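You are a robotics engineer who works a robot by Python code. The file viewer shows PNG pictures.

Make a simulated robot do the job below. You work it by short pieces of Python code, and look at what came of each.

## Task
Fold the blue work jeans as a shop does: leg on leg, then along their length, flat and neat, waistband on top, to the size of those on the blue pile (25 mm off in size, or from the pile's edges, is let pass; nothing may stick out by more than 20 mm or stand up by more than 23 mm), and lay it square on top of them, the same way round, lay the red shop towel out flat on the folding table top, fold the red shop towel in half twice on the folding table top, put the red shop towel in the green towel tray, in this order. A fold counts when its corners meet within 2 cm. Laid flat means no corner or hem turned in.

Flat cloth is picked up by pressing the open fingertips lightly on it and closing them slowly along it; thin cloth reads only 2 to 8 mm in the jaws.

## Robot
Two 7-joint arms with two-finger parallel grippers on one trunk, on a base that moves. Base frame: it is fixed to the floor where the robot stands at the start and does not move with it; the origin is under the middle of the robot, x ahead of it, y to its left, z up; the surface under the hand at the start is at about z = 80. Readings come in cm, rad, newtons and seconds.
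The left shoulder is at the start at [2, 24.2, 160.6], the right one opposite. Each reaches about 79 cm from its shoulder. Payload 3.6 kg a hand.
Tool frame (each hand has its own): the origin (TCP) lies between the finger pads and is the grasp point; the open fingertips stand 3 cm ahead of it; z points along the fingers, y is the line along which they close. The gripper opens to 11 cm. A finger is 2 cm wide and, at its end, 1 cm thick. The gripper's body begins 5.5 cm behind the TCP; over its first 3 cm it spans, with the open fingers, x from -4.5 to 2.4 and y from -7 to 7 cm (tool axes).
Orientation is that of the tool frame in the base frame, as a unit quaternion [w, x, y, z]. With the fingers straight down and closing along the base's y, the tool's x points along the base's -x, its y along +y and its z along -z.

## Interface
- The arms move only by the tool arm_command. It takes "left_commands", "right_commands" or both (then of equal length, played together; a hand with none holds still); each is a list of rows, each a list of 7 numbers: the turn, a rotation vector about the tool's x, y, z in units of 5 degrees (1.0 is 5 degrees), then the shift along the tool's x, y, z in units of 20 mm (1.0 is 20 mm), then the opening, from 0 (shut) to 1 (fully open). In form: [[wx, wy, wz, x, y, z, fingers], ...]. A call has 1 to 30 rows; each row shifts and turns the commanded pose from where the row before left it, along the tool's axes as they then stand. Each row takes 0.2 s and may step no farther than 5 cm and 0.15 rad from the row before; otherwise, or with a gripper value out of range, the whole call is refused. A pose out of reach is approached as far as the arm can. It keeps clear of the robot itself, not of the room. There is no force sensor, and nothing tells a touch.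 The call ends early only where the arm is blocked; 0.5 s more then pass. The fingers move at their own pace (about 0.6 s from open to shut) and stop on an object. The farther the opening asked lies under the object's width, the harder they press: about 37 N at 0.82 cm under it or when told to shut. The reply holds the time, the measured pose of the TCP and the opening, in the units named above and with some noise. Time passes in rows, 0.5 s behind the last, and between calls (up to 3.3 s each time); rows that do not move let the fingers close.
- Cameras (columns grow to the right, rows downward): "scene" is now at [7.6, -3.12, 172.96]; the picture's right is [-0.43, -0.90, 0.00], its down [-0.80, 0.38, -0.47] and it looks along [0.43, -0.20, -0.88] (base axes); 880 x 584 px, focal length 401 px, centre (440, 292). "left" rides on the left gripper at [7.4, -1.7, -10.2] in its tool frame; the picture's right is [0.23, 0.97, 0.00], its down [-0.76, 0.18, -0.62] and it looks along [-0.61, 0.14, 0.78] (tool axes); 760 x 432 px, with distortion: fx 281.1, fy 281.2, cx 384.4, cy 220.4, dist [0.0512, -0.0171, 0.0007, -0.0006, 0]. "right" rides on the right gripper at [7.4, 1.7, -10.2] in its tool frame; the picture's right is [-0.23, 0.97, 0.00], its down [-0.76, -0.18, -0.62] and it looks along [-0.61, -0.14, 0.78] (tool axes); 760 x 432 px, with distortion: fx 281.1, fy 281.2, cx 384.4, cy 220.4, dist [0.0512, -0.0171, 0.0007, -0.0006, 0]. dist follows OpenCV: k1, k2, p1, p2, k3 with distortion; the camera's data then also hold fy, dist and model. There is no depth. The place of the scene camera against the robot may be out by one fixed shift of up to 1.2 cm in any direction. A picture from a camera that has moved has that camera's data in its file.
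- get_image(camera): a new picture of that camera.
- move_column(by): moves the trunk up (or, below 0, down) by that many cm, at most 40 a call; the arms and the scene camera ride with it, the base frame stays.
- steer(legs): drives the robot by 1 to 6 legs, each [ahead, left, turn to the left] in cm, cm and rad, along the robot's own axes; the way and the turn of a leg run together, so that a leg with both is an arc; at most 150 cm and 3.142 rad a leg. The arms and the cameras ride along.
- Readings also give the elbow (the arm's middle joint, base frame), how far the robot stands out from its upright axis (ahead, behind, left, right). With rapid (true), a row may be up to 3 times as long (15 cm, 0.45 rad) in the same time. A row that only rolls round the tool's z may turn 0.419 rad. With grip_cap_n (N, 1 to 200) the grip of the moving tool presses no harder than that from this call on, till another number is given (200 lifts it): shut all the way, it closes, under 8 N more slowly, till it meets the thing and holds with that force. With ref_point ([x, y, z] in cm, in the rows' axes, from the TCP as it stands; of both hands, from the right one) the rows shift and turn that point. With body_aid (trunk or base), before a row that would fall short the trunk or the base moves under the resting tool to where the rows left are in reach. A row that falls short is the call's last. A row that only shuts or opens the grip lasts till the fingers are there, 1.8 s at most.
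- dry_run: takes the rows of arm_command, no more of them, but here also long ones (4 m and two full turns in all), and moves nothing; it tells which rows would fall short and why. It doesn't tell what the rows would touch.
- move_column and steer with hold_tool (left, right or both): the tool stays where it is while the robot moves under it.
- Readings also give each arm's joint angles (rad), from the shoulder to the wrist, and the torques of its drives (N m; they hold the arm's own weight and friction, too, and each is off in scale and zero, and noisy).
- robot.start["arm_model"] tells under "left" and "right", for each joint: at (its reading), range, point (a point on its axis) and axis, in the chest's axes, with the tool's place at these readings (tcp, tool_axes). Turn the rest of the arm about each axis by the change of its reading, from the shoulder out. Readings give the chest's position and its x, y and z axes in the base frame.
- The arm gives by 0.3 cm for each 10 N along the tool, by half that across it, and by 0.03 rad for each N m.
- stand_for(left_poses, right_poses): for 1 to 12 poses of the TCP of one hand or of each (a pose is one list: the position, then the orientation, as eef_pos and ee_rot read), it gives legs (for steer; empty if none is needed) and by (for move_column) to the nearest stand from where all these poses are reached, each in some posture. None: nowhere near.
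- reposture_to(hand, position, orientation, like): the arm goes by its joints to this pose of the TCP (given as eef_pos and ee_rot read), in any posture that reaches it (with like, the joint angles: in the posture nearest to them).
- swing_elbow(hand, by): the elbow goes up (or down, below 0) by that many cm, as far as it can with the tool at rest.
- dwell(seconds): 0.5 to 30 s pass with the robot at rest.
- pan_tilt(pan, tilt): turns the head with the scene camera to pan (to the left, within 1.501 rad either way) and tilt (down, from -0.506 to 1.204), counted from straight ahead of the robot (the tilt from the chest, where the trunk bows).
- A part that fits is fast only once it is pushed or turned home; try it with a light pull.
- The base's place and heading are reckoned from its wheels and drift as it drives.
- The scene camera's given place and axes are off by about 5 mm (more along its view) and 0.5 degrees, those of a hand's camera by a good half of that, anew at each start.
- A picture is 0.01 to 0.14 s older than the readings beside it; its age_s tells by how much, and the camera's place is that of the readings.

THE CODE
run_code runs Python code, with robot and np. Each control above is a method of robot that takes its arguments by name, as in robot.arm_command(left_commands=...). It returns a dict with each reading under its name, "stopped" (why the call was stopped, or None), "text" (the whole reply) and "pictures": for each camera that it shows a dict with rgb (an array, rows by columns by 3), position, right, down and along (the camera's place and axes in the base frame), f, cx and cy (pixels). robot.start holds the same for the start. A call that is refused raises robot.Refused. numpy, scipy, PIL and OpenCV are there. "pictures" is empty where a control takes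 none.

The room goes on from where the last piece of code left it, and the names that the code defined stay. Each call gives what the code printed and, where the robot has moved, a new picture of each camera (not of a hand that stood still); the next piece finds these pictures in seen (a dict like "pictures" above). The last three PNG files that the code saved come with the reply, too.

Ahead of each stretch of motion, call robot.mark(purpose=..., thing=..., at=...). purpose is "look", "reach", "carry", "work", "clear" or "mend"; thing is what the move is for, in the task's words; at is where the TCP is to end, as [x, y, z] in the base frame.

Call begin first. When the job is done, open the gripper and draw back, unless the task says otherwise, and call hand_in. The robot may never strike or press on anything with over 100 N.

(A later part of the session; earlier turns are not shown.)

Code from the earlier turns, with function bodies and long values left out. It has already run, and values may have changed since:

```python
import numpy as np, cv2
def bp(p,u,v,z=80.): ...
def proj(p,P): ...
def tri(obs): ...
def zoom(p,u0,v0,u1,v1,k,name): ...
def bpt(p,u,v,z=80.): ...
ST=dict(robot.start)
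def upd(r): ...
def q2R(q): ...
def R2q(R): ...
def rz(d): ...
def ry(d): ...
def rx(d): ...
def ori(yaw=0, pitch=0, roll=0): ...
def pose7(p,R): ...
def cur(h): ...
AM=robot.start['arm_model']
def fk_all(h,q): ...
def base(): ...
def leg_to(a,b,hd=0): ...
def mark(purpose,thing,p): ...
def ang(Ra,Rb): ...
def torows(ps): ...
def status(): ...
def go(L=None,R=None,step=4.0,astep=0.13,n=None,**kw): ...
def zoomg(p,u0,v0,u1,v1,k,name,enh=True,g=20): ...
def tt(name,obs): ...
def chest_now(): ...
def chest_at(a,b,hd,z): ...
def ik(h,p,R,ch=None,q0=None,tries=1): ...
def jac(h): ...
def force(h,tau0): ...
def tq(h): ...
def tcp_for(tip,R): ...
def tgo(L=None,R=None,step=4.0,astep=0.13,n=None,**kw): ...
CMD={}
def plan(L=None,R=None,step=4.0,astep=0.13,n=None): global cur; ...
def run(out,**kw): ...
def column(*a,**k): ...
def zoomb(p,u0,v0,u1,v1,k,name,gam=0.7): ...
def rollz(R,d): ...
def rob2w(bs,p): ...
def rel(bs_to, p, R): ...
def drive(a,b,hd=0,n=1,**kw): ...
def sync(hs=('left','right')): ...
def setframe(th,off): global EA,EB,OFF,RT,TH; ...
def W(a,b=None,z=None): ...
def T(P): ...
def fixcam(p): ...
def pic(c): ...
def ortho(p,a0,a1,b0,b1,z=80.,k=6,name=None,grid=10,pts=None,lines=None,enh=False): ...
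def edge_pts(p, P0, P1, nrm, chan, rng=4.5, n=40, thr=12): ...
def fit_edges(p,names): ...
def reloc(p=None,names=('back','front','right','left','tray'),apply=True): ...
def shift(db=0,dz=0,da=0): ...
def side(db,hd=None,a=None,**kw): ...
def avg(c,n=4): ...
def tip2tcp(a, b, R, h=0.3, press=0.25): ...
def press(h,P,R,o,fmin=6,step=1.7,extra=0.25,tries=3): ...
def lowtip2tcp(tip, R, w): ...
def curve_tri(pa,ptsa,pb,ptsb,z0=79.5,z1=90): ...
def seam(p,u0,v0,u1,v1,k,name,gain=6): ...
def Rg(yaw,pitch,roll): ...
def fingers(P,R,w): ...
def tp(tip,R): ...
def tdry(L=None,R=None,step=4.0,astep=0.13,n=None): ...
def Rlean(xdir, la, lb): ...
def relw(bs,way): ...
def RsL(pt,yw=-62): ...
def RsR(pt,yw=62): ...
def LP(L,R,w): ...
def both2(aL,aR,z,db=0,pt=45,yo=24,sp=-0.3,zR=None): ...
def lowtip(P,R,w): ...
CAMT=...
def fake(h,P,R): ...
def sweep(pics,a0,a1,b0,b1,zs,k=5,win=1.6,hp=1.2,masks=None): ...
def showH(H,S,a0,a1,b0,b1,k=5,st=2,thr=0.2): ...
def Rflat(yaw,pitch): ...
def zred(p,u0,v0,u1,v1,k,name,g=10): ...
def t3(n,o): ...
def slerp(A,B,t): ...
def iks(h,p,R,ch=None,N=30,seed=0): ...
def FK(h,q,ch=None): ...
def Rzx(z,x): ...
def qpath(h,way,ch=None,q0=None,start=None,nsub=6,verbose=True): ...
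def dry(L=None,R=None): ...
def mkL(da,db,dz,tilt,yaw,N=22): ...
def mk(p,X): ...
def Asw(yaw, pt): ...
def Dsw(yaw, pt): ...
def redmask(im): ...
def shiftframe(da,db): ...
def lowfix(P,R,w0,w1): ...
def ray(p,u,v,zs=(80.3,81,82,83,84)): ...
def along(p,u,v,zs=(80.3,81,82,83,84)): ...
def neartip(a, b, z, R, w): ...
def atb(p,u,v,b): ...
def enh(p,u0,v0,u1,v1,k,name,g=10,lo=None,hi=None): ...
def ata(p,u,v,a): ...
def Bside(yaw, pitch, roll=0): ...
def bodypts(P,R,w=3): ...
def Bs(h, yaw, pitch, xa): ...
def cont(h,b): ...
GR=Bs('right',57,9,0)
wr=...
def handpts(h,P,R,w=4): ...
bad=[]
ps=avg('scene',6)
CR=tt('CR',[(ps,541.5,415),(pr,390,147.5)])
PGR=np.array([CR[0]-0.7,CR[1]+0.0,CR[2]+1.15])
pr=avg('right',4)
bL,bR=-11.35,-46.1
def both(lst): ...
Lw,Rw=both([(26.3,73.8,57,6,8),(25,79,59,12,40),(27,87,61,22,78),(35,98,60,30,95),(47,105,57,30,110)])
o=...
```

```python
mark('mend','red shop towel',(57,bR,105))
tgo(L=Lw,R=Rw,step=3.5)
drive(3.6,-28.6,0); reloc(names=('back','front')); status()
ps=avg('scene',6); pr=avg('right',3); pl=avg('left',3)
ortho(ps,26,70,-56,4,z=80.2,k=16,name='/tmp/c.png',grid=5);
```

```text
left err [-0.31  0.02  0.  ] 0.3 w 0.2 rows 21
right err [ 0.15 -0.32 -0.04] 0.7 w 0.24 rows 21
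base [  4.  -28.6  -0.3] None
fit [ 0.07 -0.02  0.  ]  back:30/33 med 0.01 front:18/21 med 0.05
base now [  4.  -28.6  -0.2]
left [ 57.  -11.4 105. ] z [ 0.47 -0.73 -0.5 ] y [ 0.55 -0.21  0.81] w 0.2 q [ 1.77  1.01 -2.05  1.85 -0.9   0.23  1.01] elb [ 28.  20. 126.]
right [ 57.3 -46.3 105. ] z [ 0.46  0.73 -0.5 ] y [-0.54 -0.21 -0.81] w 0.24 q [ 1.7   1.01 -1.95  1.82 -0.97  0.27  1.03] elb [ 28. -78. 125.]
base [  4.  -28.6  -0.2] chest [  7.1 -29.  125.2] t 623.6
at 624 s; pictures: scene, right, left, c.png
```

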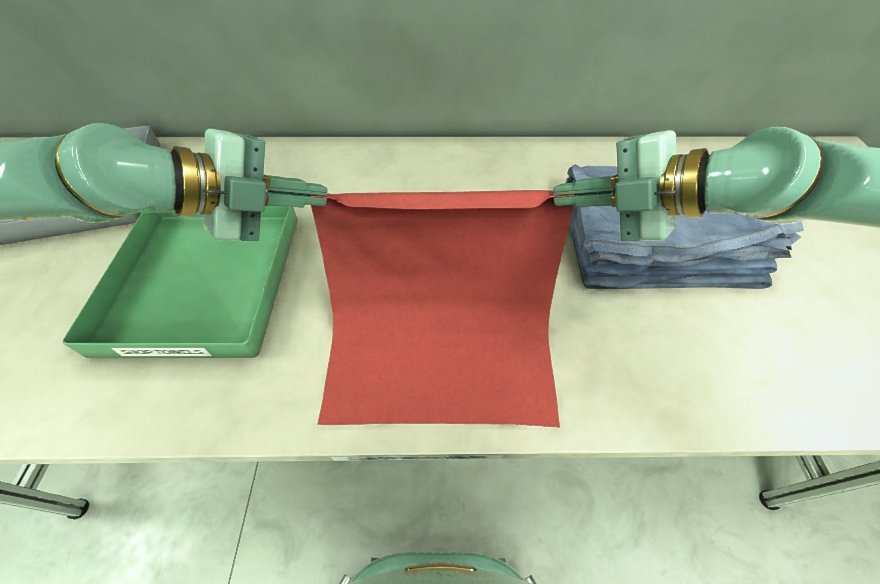

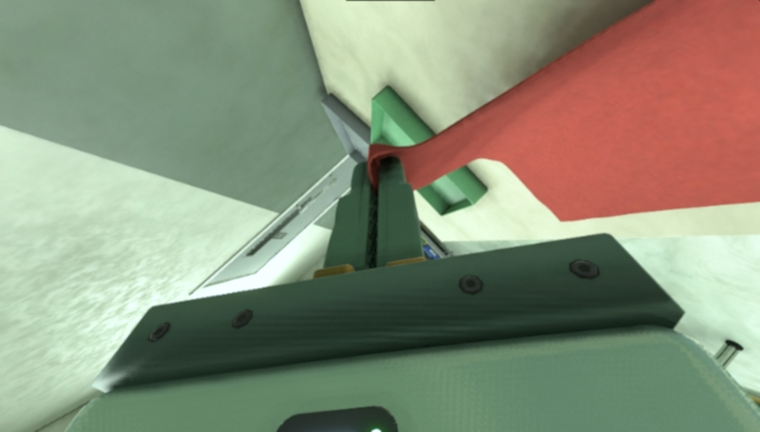

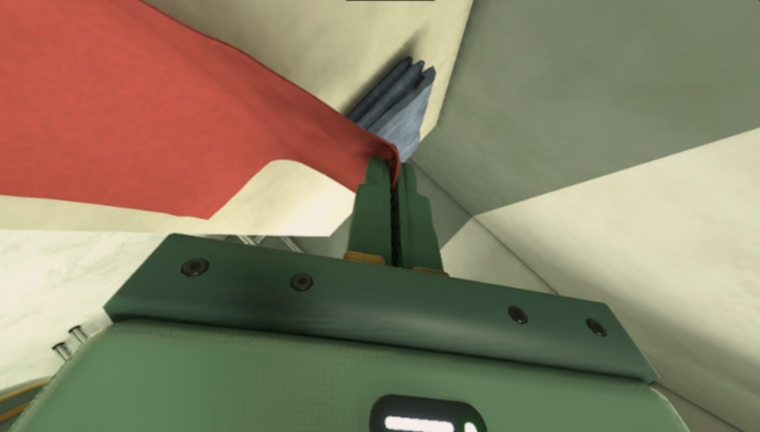

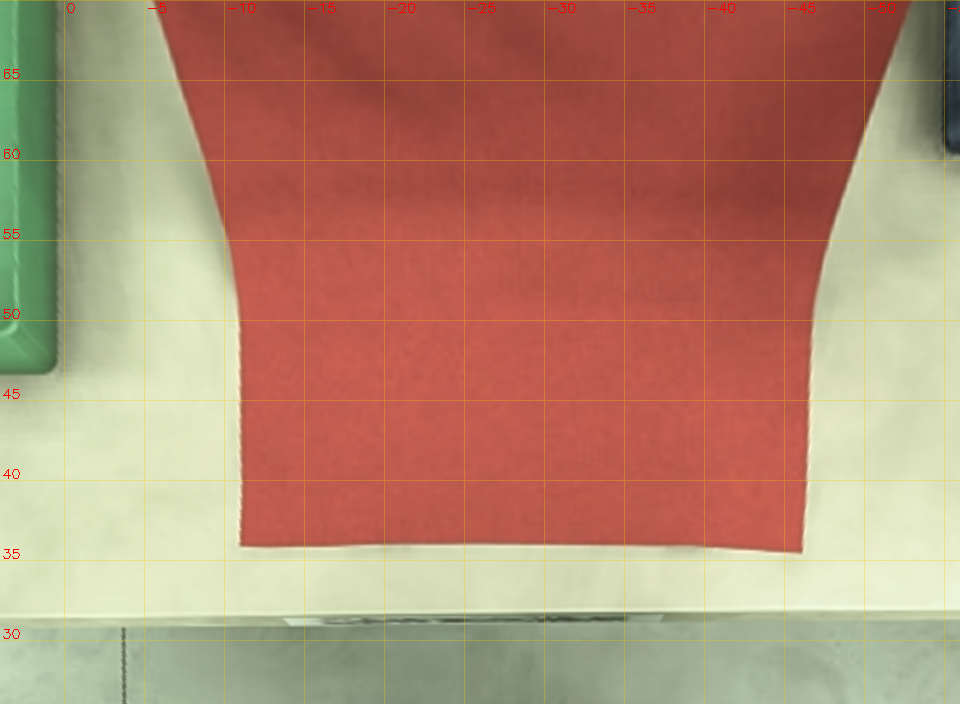

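```python
tbL,tbR=-13.45,-43.65
def botht(lst,dR=-0.3):
    L=[(tp((a,tbL,z),Bs('left',y,p,x)),Bs('left',y,p,x),0) for a,z,y,p,x in lst]
    R=[(tp((a+dR,tbR,z),Bs('right',y,p,x)),Bs('right',y,p,x),0) for a,z,y,p,x in lst]
    return L,R
Lw,Rw=botht([(60.6,98,58,33,108),(57,97.3,61,35,102),(52.5,94.7,66,38,96),(45.5,88.2,73,43,90),(40,83.3,78,47,90),(37.3,81.7,80,48,90)])
print(tdry(L=Lw,R=Rw,step=2.5))
print(bodypts(*Lw[-1][:2]).min(0).round(1),bodypts(*Rw[-1][:2]).min(0).round(1),lowtip(*Lw[-1][:2],0.2))
mark('work','red shop towel',Rw[-1][0])
tgo(L=Lw,R=Rw,n=[4,2,2,4,4,3]); status()
ps=avg('scene',6); pr=avg('right',4); pl=avg('left',4)
ortho(ps,28,64,-56,-2,z=80.3,k=18,name='/tmp/c.png',grid=5,enh=True); zred(pl,250,40,550,260,4,'/tmp/a.png',g=20); zred(pr,220,40,520,260,4,'/tmp/b.png',g=20)
```

```text
OK
[ 31.2 -13.4  83.3] [ 30.9 -56.8  83.3] [ 37.15804968 -12.64495974  80.96395633]
left err [-0.21 -0.09  0.12] 0.4 w 0.2 rows 19
right err [-0.1  -0.1  -0.08] 0.2 w 0.24 rows 19
left [ 36.7 -11.6  84. ] z [ 0.12 -0.66 -0.74] y [ 0.13 -0.73  0.67] w 0.2 q [ 1.6   0.86 -2.55  1.99 -1.39 -0.07  0.83] elb [ 31.  18. 121.]
right [ 36.6 -45.7  83.8] z [ 0.12  0.66 -0.74] y [-0.13 -0.73 -0.67] w 0.24 q [ 1.32  1.01 -2.16  1.99 -1.85  0.22  1.  ] elb [ 26. -78. 117.]
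base [  3.9 -28.6  -0.2] chest [  7.1 -28.8 125.4] t 629.3
at 629 s; pictures: scene, right, left, c.png, a.png, b.png
```

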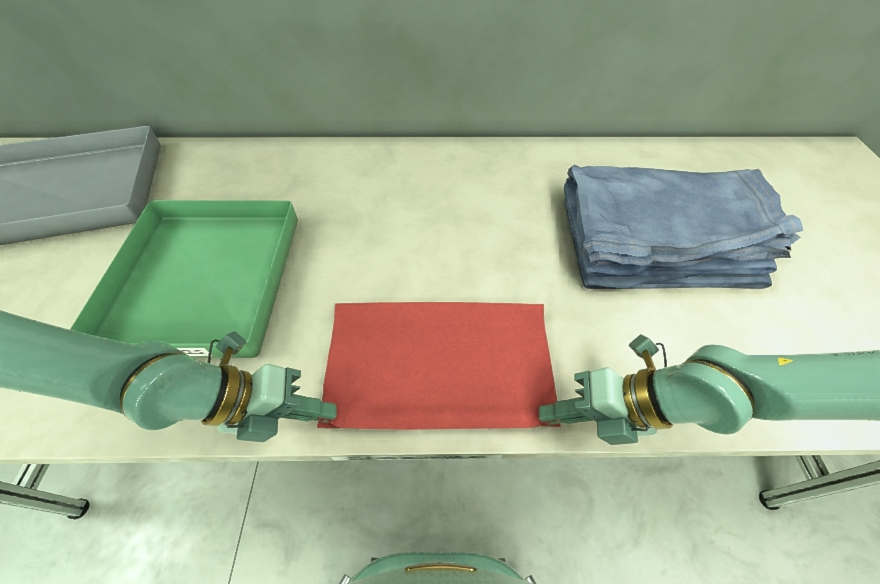

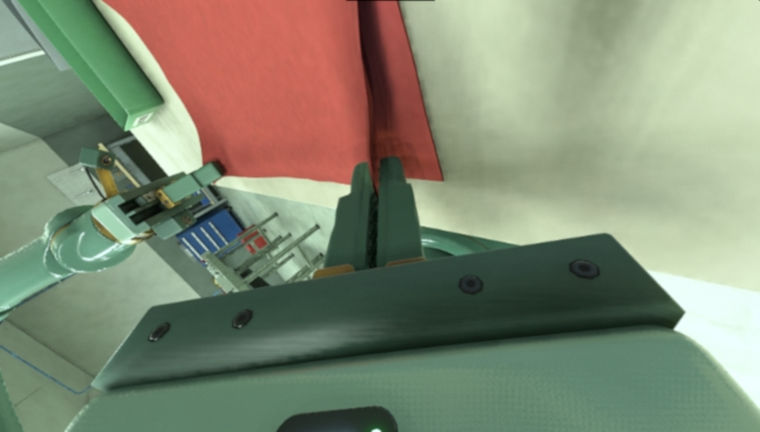

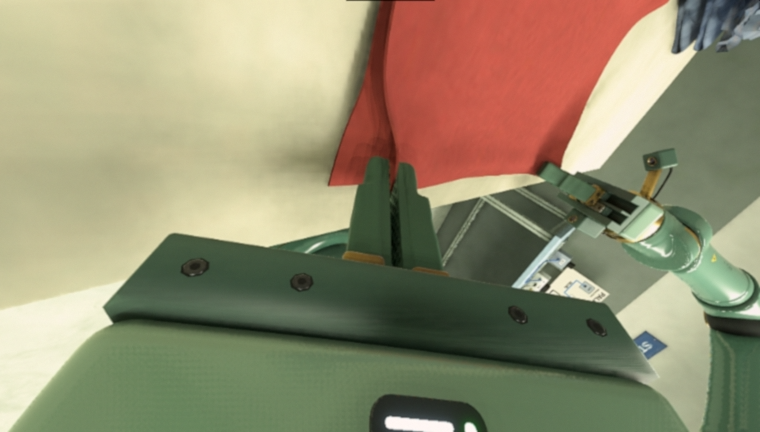

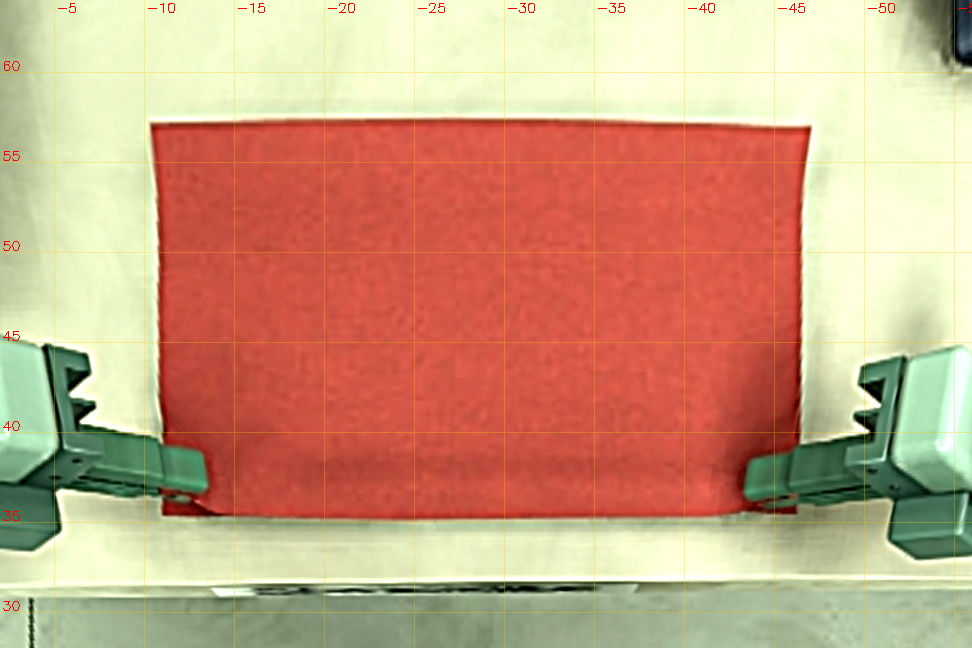

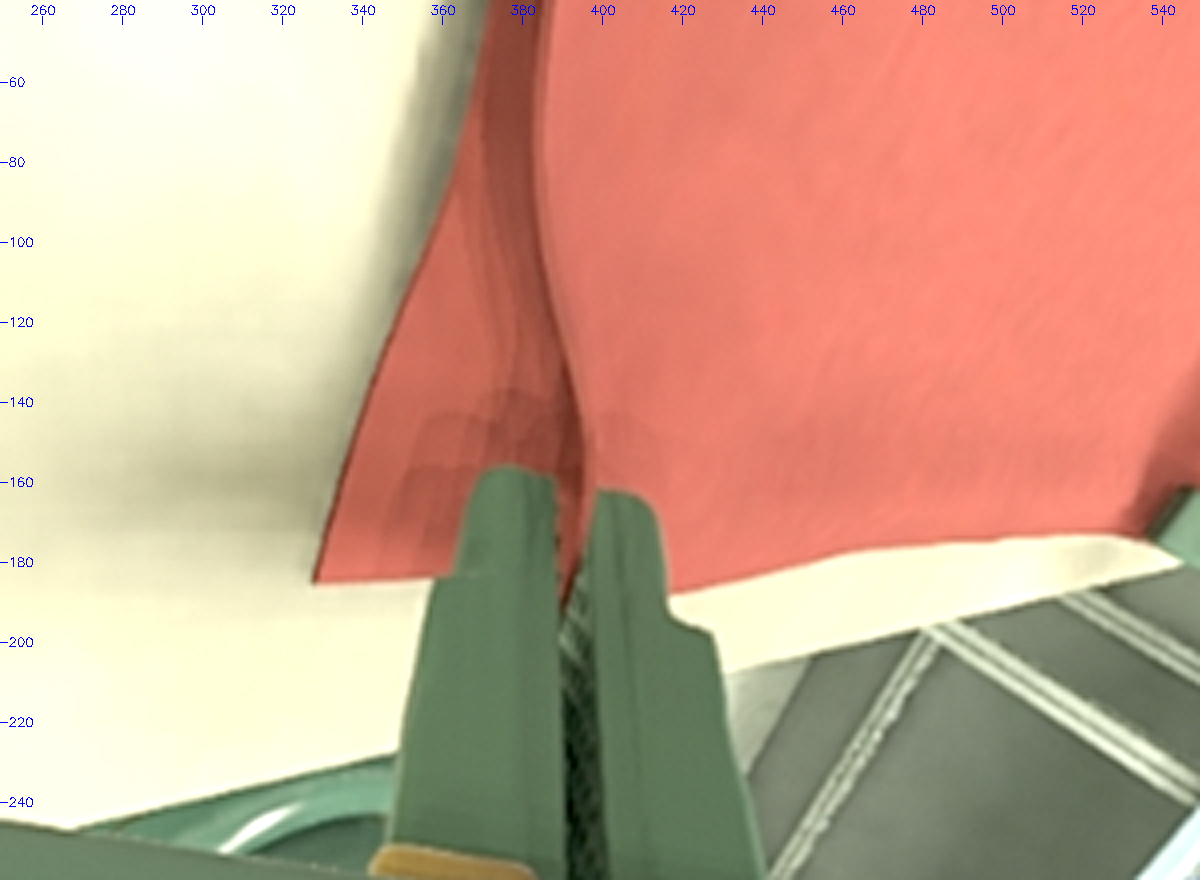

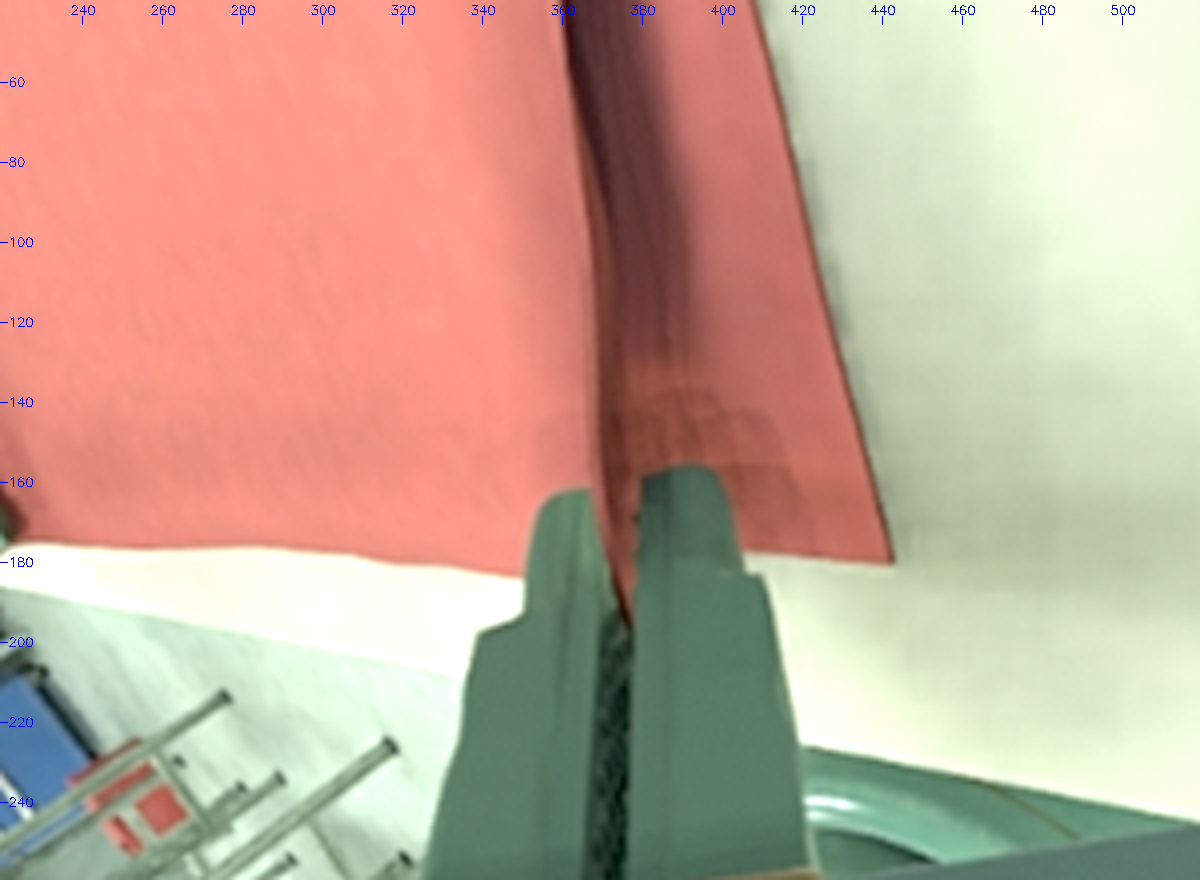

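```python
RLb,RRb=CMD['left'][1].copy(),CMD['right'][1].copy()
PL0=CMD['left'][0]+[0.15,0,-0.4]; PR0=CMD['right'][0]+[0.15,0,-0.3]
w1=1.6
Lb=lowfix(PL0,RLb,.2,w1); Rb=lowfix(PR0,RRb,.2,w1)
Lw=[(PL0,RLb,0),(Lb,RLb,w1/11),(Lb,RLb,w1/11),(Lb+[0,2.0,.35],RLb,w1/11),(Lb+[0,4.3,1.3],RLb,w1/11),(Lb+[-1,5.5,5],RLb,w1/11)]
Rw=[(PR0,RRb,0),(Rb,RRb,w1/11),(Rb,RRb,w1/11),(Rb+[0,-2.0,.35],RRb,w1/11),(Rb+[0,-4.3,1.3],RRb,w1/11),(Rb+[0,-5.5,5],RRb,w1/11)]
print(handpts('left',*Lw[-2][:2],w1).max(0).round(1),handpts('left',*Lw[-2][:2],w1)[-4:].round(1))
mark('clear','red shop towel',Rw[-1][0])
tgo(L=Lw,R=Rw,n=[1,2,1,3,2,2]); status()
ps=avg('scene',8); pr=avg('right',4); pl=avg('left',4)
ortho(ps,28,64,-56,-2,z=80.3,k=18,name='/tmp/c.png',grid=5,enh=True); zred(pl,230,40,430,240,5,'/tmp/a.png',g=20); zred(pr,330,40,530,240,5,'/tmp/b.png',g=20)
```

```text
[46.7  4.7 96.3] [[45.5 -0.8 92.4]
 [44.9  2.9 89.1]
 [46.7  1.  94.2]
 [46.1  4.7 90.8]]
left err [ 0.02 -0.17  0.25] 0.3 w 1.62 rows 11
right err [-0.24  0.14  0.11] 0.3 w 1.57 rows 11
left [36.2 -6.7 89.2] z [ 0.12 -0.66 -0.74] y [ 0.13 -0.73  0.67] w 1.62 q [ 1.46  1.26 -2.17  2.11 -1.44  0.39  0.46] elb [ 20.  24. 121.]
right [ 36.7 -50.5  89.2] z [ 0.12  0.66 -0.74] y [-0.13 -0.73 -0.67] w 1.57 q [ 1.39  1.24 -2.08  2.09 -1.5   0.42  0.51] elb [ 21. -82. 120.]
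base [  3.9 -28.6  -0.2] chest [  7.1 -28.9 125.4] t 632.2
at 632 s; pictures: scene, right, left, c.png, a.png, b.png
```

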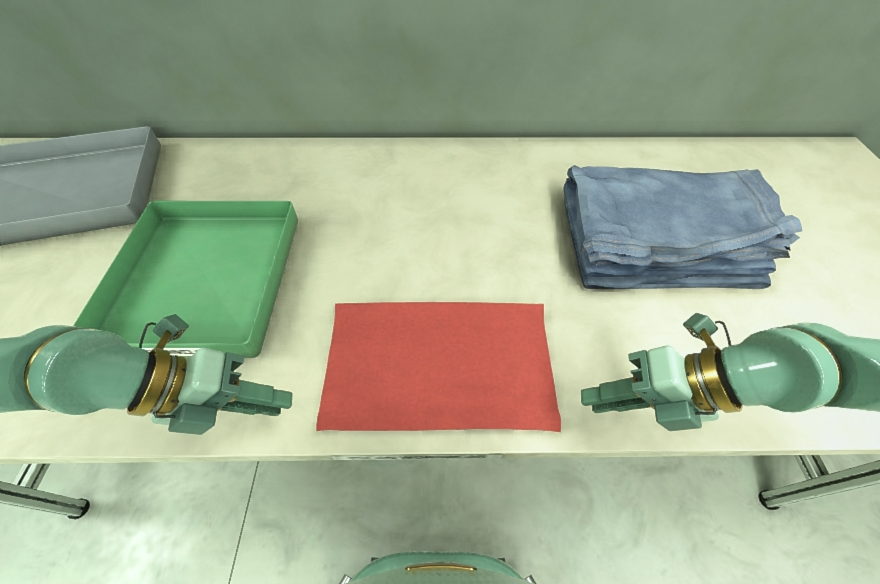

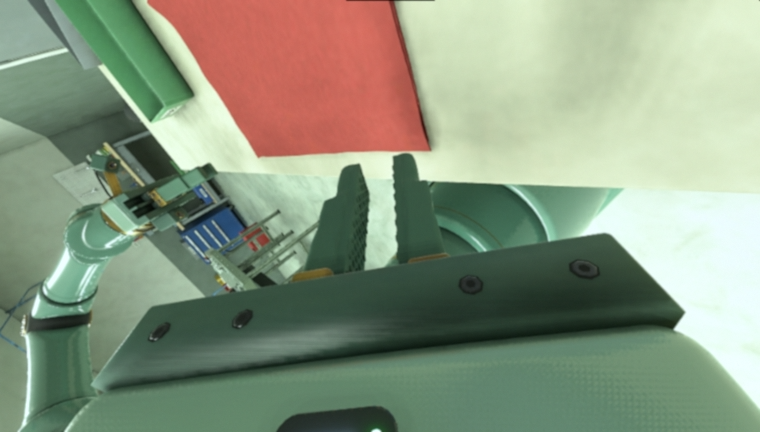

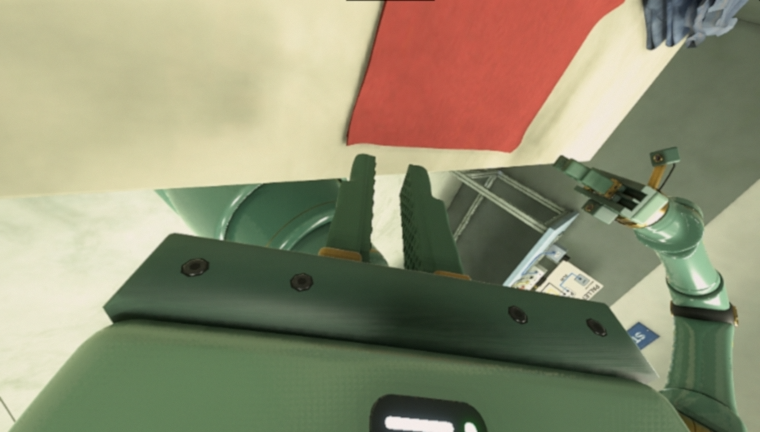

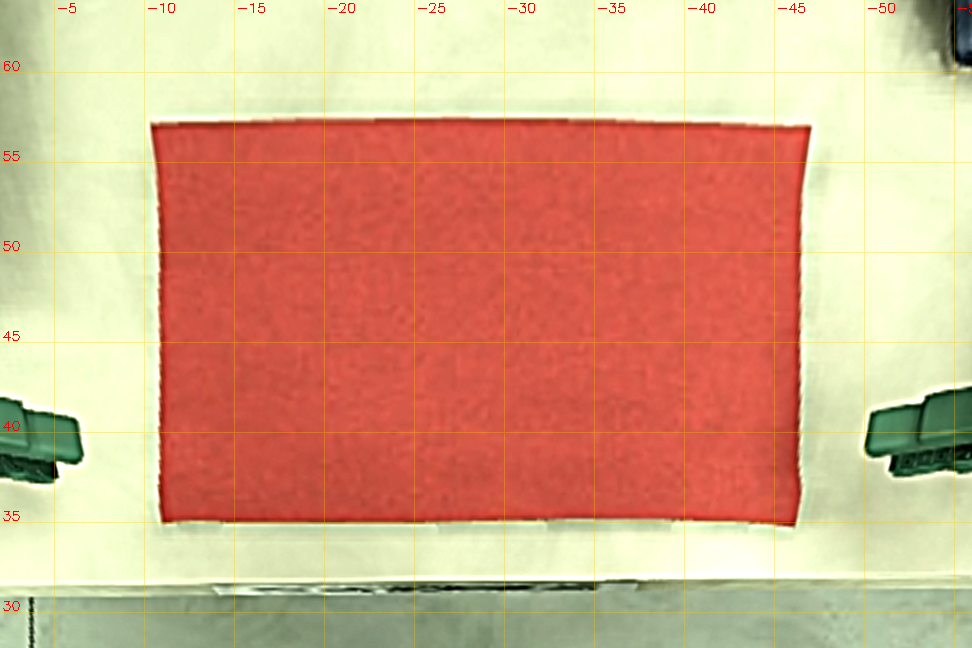

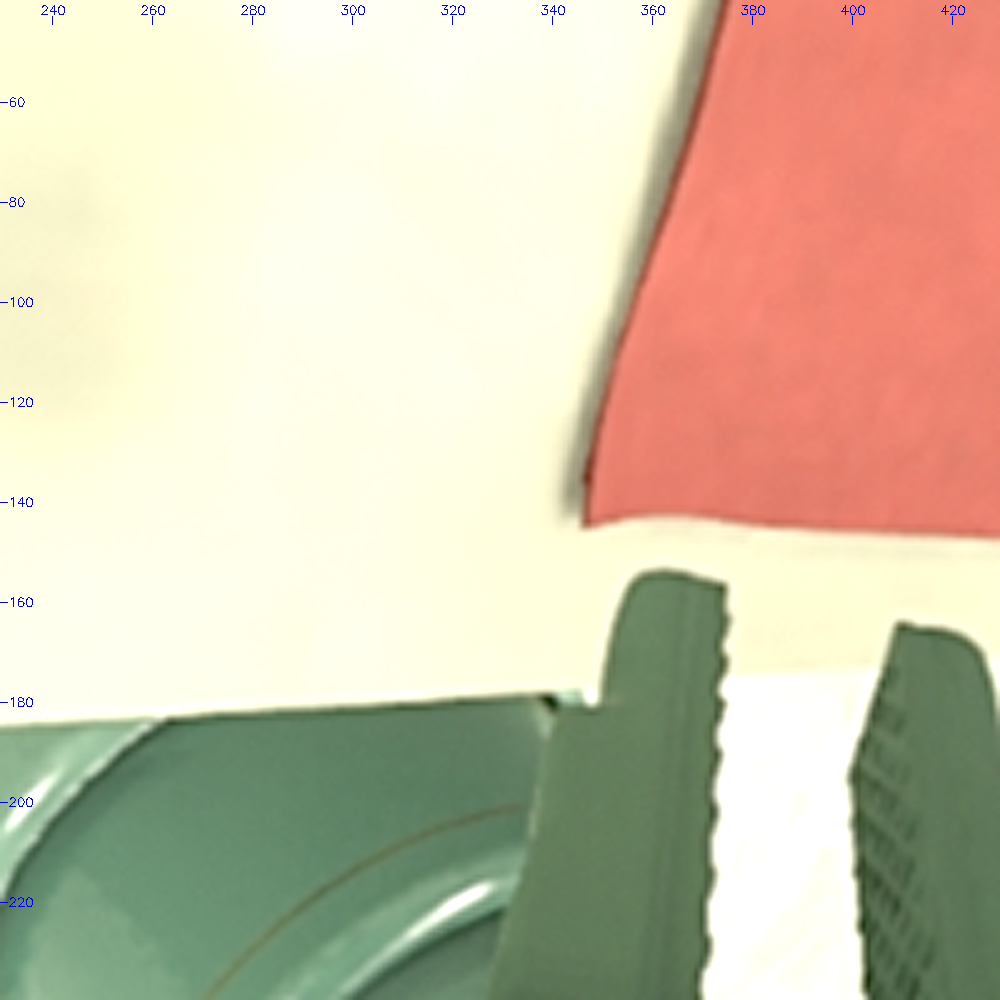

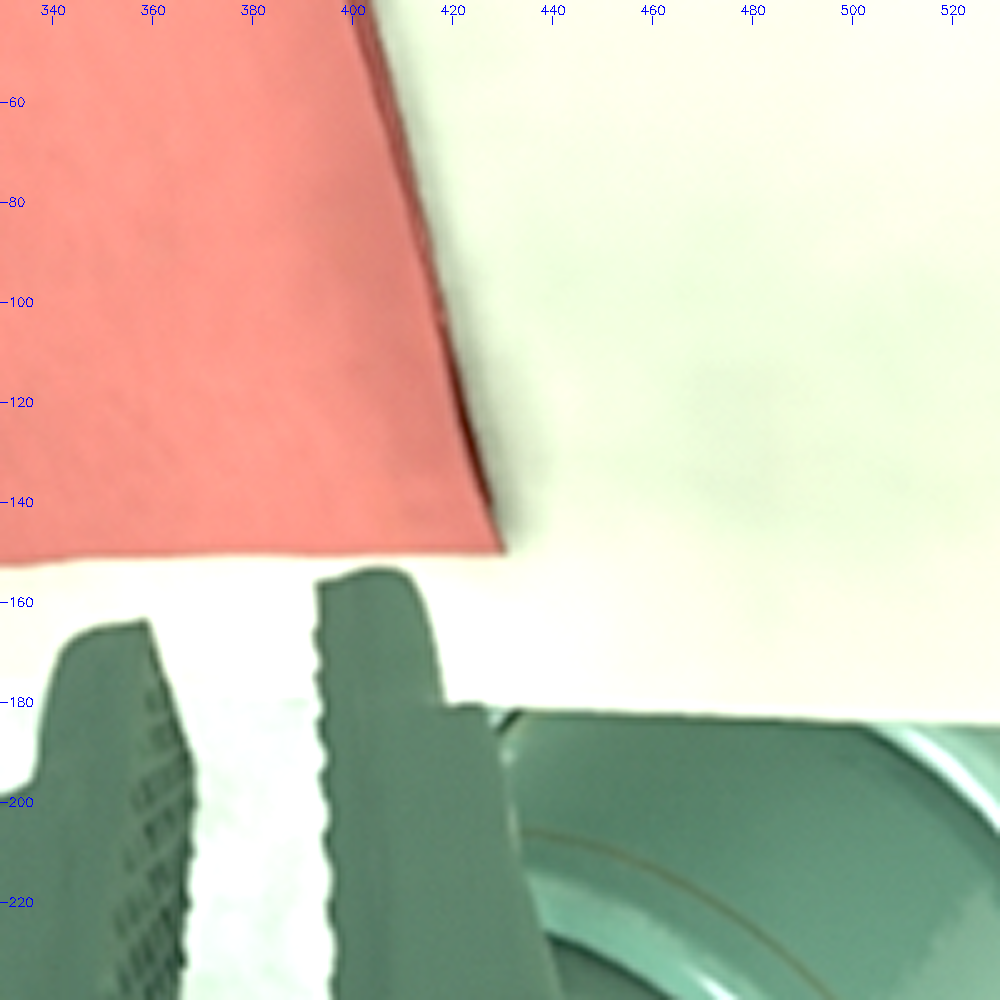

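```python
def Atype(hd,lean,roll):
    # fingers along heading hd, leaned from vertical; roll 0: camera up, +90: camera to the right, -90: camera to the left
    z=rz(hd)@np.array([np.sin(np.radians(lean)),0,-np.cos(np.radians(lean))]); return rollz(Rzx(z,(0,0,1)),roll)
print(Atype(0,68,90).round(2))
def uptip(U,R,w):
    s=np.sign(R[2,1]); return np.array(U,float)-3*R[:,2]-s*R[:,1]*w/2
def Far(phi,lb,la):
    # camera away; fingers leaned lb toward the left, la forward; all turned by -phi
    return rz(-phi)@Rlean(0,la,lb)
def foldplan(N0,phi,B0,B1,Hh=10,du=8.5,lnear=(68,52,50),lfar=((50,18),(0,14),(-30,14))):
    es=rz(-phi)@np.array([1.,0,0]); ew=rz(-phi)@np.array([0,1.,0]); N0=np.array([N0[0],N0[1],0.]); Z=np.array([0,0,1.])
    def near(u,z,l,r): R=Atype(-phi,l,r); return (tp(N0+2.7*es+u*ew+z*Z,R),R,0)
    def far(u,z,lb,la): R=Far(phi,lb,la); return (tp(N0+20.2*es+u*ew+z*Z,R),R,0)
    W_=35.3; m=W_/2
    L1=[near(1.3,80.2,lnear[0],90),near(4.2,84.8,58,55),near(m-du,80+Hh-1.3,lnear[1],0)]
    R1=[far(2.6,81.2,*lfar[0]),far(5,84.3,25,16),far(m-du,80+Hh-2.3,*lfar[1])]
    L2=[near(m+du,80+Hh-1.3,lnear[1],0),near(W_-4.5,85,lnear[2],-55),near(W_-1.3,81.7,lnear[2],-90)]
    R2=[far(m+du,80+Hh-2.3,*lfar[1]),far(W_-5.2,84.5,lfar[2][0]*.6,14),far(W_-2.4,81.6,*lfar[2])]
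    return L1,R1,L2,R2
phi=12.5; ew=rz(-phi)@np.array([0,1.,0])
for B0 in ((-4,-28,0),(-5,-32,0),(-3,-26,0),(-6,-26,5)):
    B1=(B0[0]+17*ew[0],B0[1]+17*ew[1],B0[2])
    L1,R1,L2,R2=foldplan((28.6,-46.2),phi,B0,B1)
    Re=Atype(0,68,90)
    Lin=[((30,-14,92),Atype(-30,55,-30),.5),((24,-34,86),Atype(-5,62,50),.7),(uptip((31,-45,82),Re,8.5),Re,.77),(uptip((37.7,-45,80.2),Re,8.5),Re,.77)]
    Rin=[((36,-58,92),CMD['right'][1],.3),((42,-58,92),Far(phi,48,18),.3),((45,-58,90),Far(phi,50,18),.3),((45,-58,90),Far(phi,50,18),.3)]
    Lw=relw(B0,Lin+L1)+relw(B1,L2); Rw=relw(B0,Rin+R1)+relw(B1,R2)
    print(B0,np.round(B1,1)); print(' L',dry(L=Lw)['text'][:230]); print(' R',dry(R=Rw)['text'][:230])
```

```text
[[ 0.   -0.37  0.93]
 [-1.   -0.    0.  ]
 [ 0.   -0.93 -0.37]]
(-4, -28, 0) [ -0.3 -11.4   0. ]
 L left hand would fall short: row 1, 2, 3, 4, 5, 6, 7, 8, 9, 10 (row 1: joint 5 at its end (1 is at the shoulder); short by 3.4 cm and 0.297 rad; another posture of the arm reaches the last pose; with body_aid the robot looks for a 
 R right hand would fall short: row 10 (row 10: the arm is stretched; short by 0.8 cm and 0.035 rad; the last pose is in reach with the trunk moved by -10.0 cm; with body_aid the robot looks for a place from which the rows are in rea
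(-5, -32, 0) [ -1.3 -15.4   0. ]
 L left hand would fall short: row 1, 2, 3, 4, 5, 6, 7, 8, 9, 10 (row 1: joint 5 at its end (1 is at the shoulder); short by 1.2 cm and 0.14 rad; another posture of the arm reaches the last pose; with body_aid the robot looks for a p
 R right hand would fall short: row 10 (row 10: joint 2 at its end (1 is at the shoulder); short by 2.7 cm and 0.122 rad; the last pose is in reach with the trunk moved by -15.0 cm; with body_aid the robot looks for a place from whic
(-3, -26, 0) [ 0.7 -9.4  0. ]
 L left hand would fall short: row 1, 2, 3, 4, 5, 6, 7, 8, 9, 10 (row 1: joint 5 at its end (1 is at the shoulder); short by 4.3 cm and 0.314 rad; another posture of the arm reaches the last pose; with body_aid the robot looks for a 
 R every row is in reach
(-6, -26, 5) [-2.3 -9.4  5. ]
 L left hand would fall short: row 1, 2, 3, 4, 5, 6, 7, 8, 9, 10 (row 1: joint 5 at its end (1 is at the shoulder); short by 5.7 cm and 0.297 rad; another posture of the arm reaches the last pose; with body_aid the robot looks for a 
 R every row is in reach
at 632 s; pictures: scene
```

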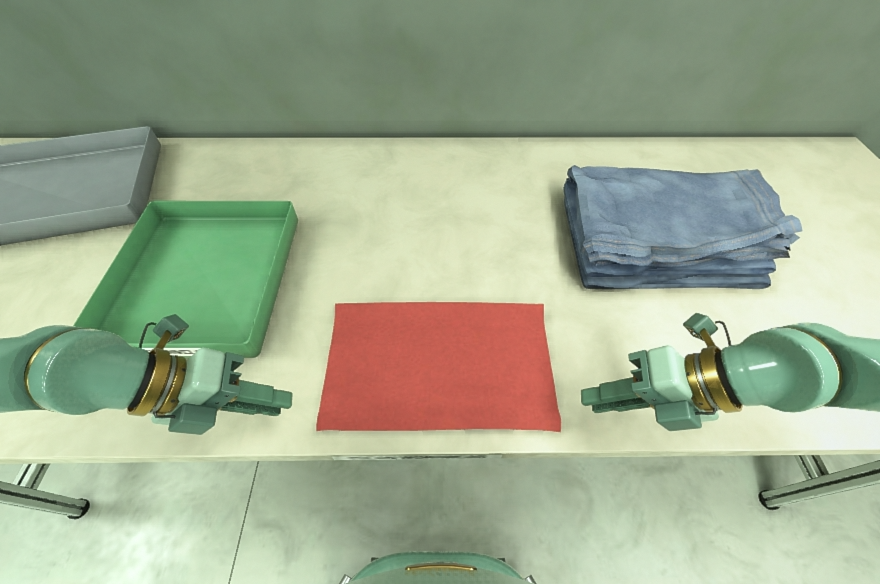

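```python
import inspect
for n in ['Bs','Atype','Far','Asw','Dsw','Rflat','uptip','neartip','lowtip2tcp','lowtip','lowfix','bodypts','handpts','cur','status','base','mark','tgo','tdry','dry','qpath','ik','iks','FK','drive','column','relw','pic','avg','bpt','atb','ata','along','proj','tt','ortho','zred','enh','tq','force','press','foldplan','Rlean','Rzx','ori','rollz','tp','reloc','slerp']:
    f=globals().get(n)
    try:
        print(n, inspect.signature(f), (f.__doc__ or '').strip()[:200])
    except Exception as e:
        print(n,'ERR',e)
status()
```

```text
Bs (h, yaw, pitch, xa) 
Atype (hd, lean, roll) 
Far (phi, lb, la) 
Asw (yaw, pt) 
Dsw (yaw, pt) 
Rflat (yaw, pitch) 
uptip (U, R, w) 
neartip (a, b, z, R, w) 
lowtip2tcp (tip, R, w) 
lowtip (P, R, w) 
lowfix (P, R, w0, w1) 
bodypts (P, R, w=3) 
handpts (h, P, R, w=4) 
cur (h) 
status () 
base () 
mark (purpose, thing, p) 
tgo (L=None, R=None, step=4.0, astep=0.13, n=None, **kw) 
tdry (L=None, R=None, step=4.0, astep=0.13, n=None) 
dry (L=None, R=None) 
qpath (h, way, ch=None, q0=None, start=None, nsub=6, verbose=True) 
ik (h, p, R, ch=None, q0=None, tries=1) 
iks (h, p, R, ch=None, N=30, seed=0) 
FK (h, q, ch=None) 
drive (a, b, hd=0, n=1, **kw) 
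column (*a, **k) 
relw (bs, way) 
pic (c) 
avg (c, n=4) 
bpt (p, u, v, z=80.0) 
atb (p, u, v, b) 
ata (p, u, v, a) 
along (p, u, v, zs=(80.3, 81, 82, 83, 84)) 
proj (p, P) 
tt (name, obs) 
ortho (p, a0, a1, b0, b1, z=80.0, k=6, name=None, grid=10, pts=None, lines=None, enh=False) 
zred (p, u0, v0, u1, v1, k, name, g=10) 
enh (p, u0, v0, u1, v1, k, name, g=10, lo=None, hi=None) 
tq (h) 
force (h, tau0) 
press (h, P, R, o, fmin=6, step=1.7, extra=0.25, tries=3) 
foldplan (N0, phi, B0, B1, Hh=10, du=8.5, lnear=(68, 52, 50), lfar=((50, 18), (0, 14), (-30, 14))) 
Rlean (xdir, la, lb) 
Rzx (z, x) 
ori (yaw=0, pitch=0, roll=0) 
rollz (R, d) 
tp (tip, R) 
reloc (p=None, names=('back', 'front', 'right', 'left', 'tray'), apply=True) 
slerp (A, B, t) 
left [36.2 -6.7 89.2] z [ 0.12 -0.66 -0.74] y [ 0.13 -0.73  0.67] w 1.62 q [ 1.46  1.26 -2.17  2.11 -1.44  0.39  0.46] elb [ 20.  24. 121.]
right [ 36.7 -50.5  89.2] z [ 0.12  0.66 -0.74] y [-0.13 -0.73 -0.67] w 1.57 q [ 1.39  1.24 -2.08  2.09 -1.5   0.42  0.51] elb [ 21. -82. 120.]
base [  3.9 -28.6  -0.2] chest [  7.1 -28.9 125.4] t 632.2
at 632 s; pictures: none, as the robot has not moved
```

```python
p=pic('scene')
from PIL import Image
Image.fromarray(p['rgb']).save('scene.png')
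```

```text
at 632 s; pictures: scene.png
```

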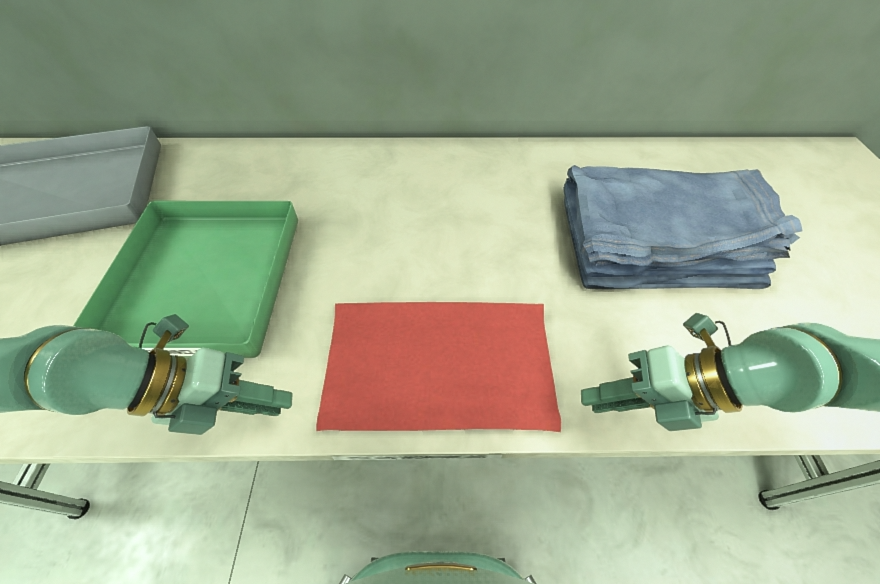

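```python
print(np.round(AM['left']['range'],2)); print(np.round(AM['right']['range'],2))
cp,cR=chest_now(); print(cp.round(1),cR.round(2))
for h in ('left','right'):
    p,R,pts,axs=fk_all(h,ST[h+'_joint angles']); print(h,(cp+pts@cR.T).round(1).tolist())
C0=np.array([45.8,-28.65,0]); C1=np.array([46.2,-27.0,0])
def spin(xl,xr,C0=C0,C1=C1,d=12.2,z=82.85,w=1.0,ang=-90,N=6,bulge=1.5,lean=0):
    L=[];R=[]
    for t in np.linspace(0,1,N+1):
        C=C0+(C1-C0)*t+[bulge*np.sin(np.pi*t),0,0]; Q=rz(ang*t)
        RL=Q@Rlean(xl,0,-lean); RR=Q@Rlean(xr,0,lean)
        L.append((tp(C+Q@[0,d,z-3],RL),RL,w)); R.append((tp(C+Q@[0,-d,z-3],RR),RR,w))
    return L,R
for xl,xr in ((90,90),(-90,90),(-90,-90)):
    L,R=spin(xl,xr)
    up=lambda w,dz: (w[0]+[0,0,dz],w[1],w[2])
    L=[up(L[0],4)]+L; R=[up(R[0],4)]+R
    print(xl,xr,dry(L,R)['text'][:700]); 
    qpath('left',L,nsub=4); qpath('right',R,nsub=4)
```

```text
[[-1.15  2.97]
 [-0.4   2.57]
 [-2.57  2.57]
 [ 0.03  2.51]
 [-2.86  2.86]
 [-2.86  2.86]
 [-3.    3.  ]]
[[-1.15  2.97]
 [-0.4   2.57]
 [-2.57  2.57]
 [ 0.03  2.51]
 [-2.86  2.86]
 [-2.86  2.86]
 [-3.    3.  ]]
[  7.1 -28.9 125.4] [[ 1.    0.    0.09]
 [-0.    1.   -0.  ]
 [-0.09 -0.    1.  ]]
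left [[9.0, -11.5, 125.3], [9.1, -4.7, 125.3], [11.9, 4.2, 124.7], [20.4, 24.2, 121.3], [25.9, 19.8, 114.7], [33.9, 6.0, 103.4], [34.6, 2.3, 99.3]]
right [[8.9, -46.3, 125.3], [8.9, -53.1, 125.3], [11.8, -61.9, 124.5], [20.5, -81.8, 120.5], [26.2, -77.2, 114.2], [34.5, -63.1, 103.4], [35.1, -59.5, 99.3]]
90 90 every row is in reach
[ 46. -16.  87.] 0.0 [ 1.33  0.54 -1.76  1.74 -2.37  1.51  2.42]
[ 46. -16.  83.] 0.0 [ 1.25  0.51 -1.78  1.65 -2.4   1.43  2.42]
[ 50. -17.  83.] 0.0 [ 1.3   0.44 -1.8   1.47 -2.28  1.38  2.06]
[ 53. -18.  83.] 0.0 [ 1.32  0.35 -1.82  1.28 -2.18  1.35  1.69]
[ 56. -19.  83.] 0.0 [ 1.33  0.23 -1.83  1.08 -2.09  1.33  1.33]
[ 58. -21.  83.] 0.0 [ 1.33  0.11 -1.84  0.89 -2.02  1.33  0.99]
[ 59. -24.  83.] 0.0 [ 1.32 -0.   -1.85  0.73 -1.98  1.34  0.67]
[ 58. -27.  83.] 0.0 [ 1.31 -0.1  -1.87  0.61 -1.95  1.35  0.39]
[ 46. -41.  87.] 0.0 [ 1.74  0.33 -2.33  1.73 -1.88  0.97 -0.43]
[ 46. -41.  83.] 0.0 [ 1.64  0.29 -2.35  1.63 -1.91  0.92 -0.42]
[ 43. -40.  83.] 0.0 [ 1.62  0.3  -2.33  1.72 -2.02  0.95 -0.06]
[ 41. -39.  83.] 0.0 [ 1.59  0.3  -2.29  1.78 -2.12  1.02  0.29]
[ 39. -36.  83.] 0.0 [ 1.54  0.27 -2.24  1.82 -2.22  1.1   0.62]
[ 37. -34.  83.] 0.0 [ 1.49  0.22 -2.18  1.83 -2.29  1.19  0.93]
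[ 35. -30.  83.] 0.0 [ 1.42  0.15 -2.12  1.81 -2.34  1.28  1.21]
[ 34. -27.  83.] 0.0 [ 1.36  0.07 -2.06  1.75 -2.38  1.36  1.46]
-90 90 every row is in reach
[ 46. -16.  87.] 0.0 [ 1.77  0.32 -2.39  1.74 -1.84  0.91 -0.42]
[ 46. -16.  83.] 0.0 [ 1.67  0.29 -2.4   1.65 -1.88  0.87 -0.4 ]
[ 50. -17.  83.] 0.0 [ 1.64  0.25 -2.37  1.47 -1.73  0.89 -0.87]
[ 53. -18.  83.] 0.0 [ 1.6   0.2  -2.33  1.28 -1.63  0.95 -1.32]
[ 56. -19.  83.] 0.0 [ 1.55  0.12 -2.29  1.08 -1.56  1.02 -1.73]
[ 58. -21.  83.] 0.0 [ 1.5   0.03 -2.26  0.89 -1.52  1.09 -2.11]
[ 59. -24.  83.] 0.0 [ 1.45 -0.07 -2.25  0.72 -1.51  1.15 -2.44]
[ 58. -27.  83.] 0.0 [ 1.42 -0.16 -2.24  0.61 -1.5   1.19 -2.73]
[ 46. -41.  87.] 0.0 [ 1.74  0.33 -2.33  1.73 -1.88  0.97 -0.43]
[ 46. -41.  83.] 0.0 [ 1.64  0.29 -2.35  1.63 -1.91  0.92 -0.42]
[ 43. -40.  83.] 0.0 [ 1.62  0.3  -2.33  1.72 -2.02  0.95 -0.06]
[ 41. -39.  83.] 0.0 [ 1.59  0.3  -2.29  1.78 -2.12  1.02  0.29]
[ 39. -36.  83.] 0.0 [ 1.54  0.27 -2.24  1.82 -2.22  1.1   0.62]
[ 37. -34.  83.] 0.0 [ 1.49  0.22 -2.18  1.83 -2.29  1.19  0.93]
[ 35. -30.  83.] 0.0 [ 1.42  0.15 -2.12  1.81 -2.34  1.28  1.21]
[ 34. -27.  83.] 0.0 [ 1.36  0.07 -2.06  1.75 -2.38  1.36  1.46]
-90 -90 right hand would fall short: row 5, 6, 7, 8 (row 5: joint 5, 7 at its end (1 is at the shoulder); short by 1.0 cm and 0.07 rad; another posture of the arm reaches the last pose; with body_aid the robot looks for a place from which the rows are in reach)
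[ 46. -16.  87.] 0.0 [ 1.77  0.32 -2.39  1.74 -1.84  0.91 -0.42]
[ 46. -16.  83.] 0.0 [ 1.67  0.29 -2.4   1.65 -1.88  0.87 -0.4 ]
[ 50. -17.  83.] 0.0 [ 1.64  0.25 -2.37  1.47 -1.73  0.89 -0.87]
[ 53. -18.  83.] 0.0 [ 1.6   0.2  -2.33  1.28 -1.63  0.95 -1.32]
[ 56. -19.  83.] 0.0 [ 1.55  0.12 -2.29  1.08 -1.56  1.02 -1.73]
[ 58. -21.  83.] 0.0 [ 1.5   0.03 -2.26  0.89 -1.52  1.09 -2.11]
[ 59. -24.  83.] 0.0 [ 1.45 -0.07 -2.25  0.72 -1.51  1.15 -2.44]
[ 58. -27.  83.] 0.0 [ 1.42 -0.16 -2.24  0.61 -1.5   1.19 -2.73]
[ 46. -41.  87.] 0.0 [ 1.3   0.53 -1.73  1.73 -2.4   1.54  2.39]
[ 46. -41.  83.] 0.0 [ 1.23  0.49 -1.74  1.63 -2.43  1.46  2.4 ]
[ 43. -40.  83.] 0.0 [ 1.17  0.51 -1.71  1.72 -2.51  1.52  2.7 ]
[ 41. -39.  83.] 0.0 [ 1.09  0.49 -1.64  1.78 -2.63  1.62  2.97]
[ 39. -36.  83.] 1.75 [ 0.86  0.44 -1.36  1.77 -2.83  1.88  2.97]
[ 37. -34.  83.] 5.53 [ 0.77  0.36 -1.21  1.68 -2.83  1.98  2.97]
[ 35. -30.  83.] 9.52 [ 0.7   0.26 -1.09  1.56 -2.83  2.04  2.97]
[ 34. -27.  83.] 13.48 [ 0.67  0.13 -1.    1.37 -2.83  2.08  2.97]
at 632 s; pictures: scene
```

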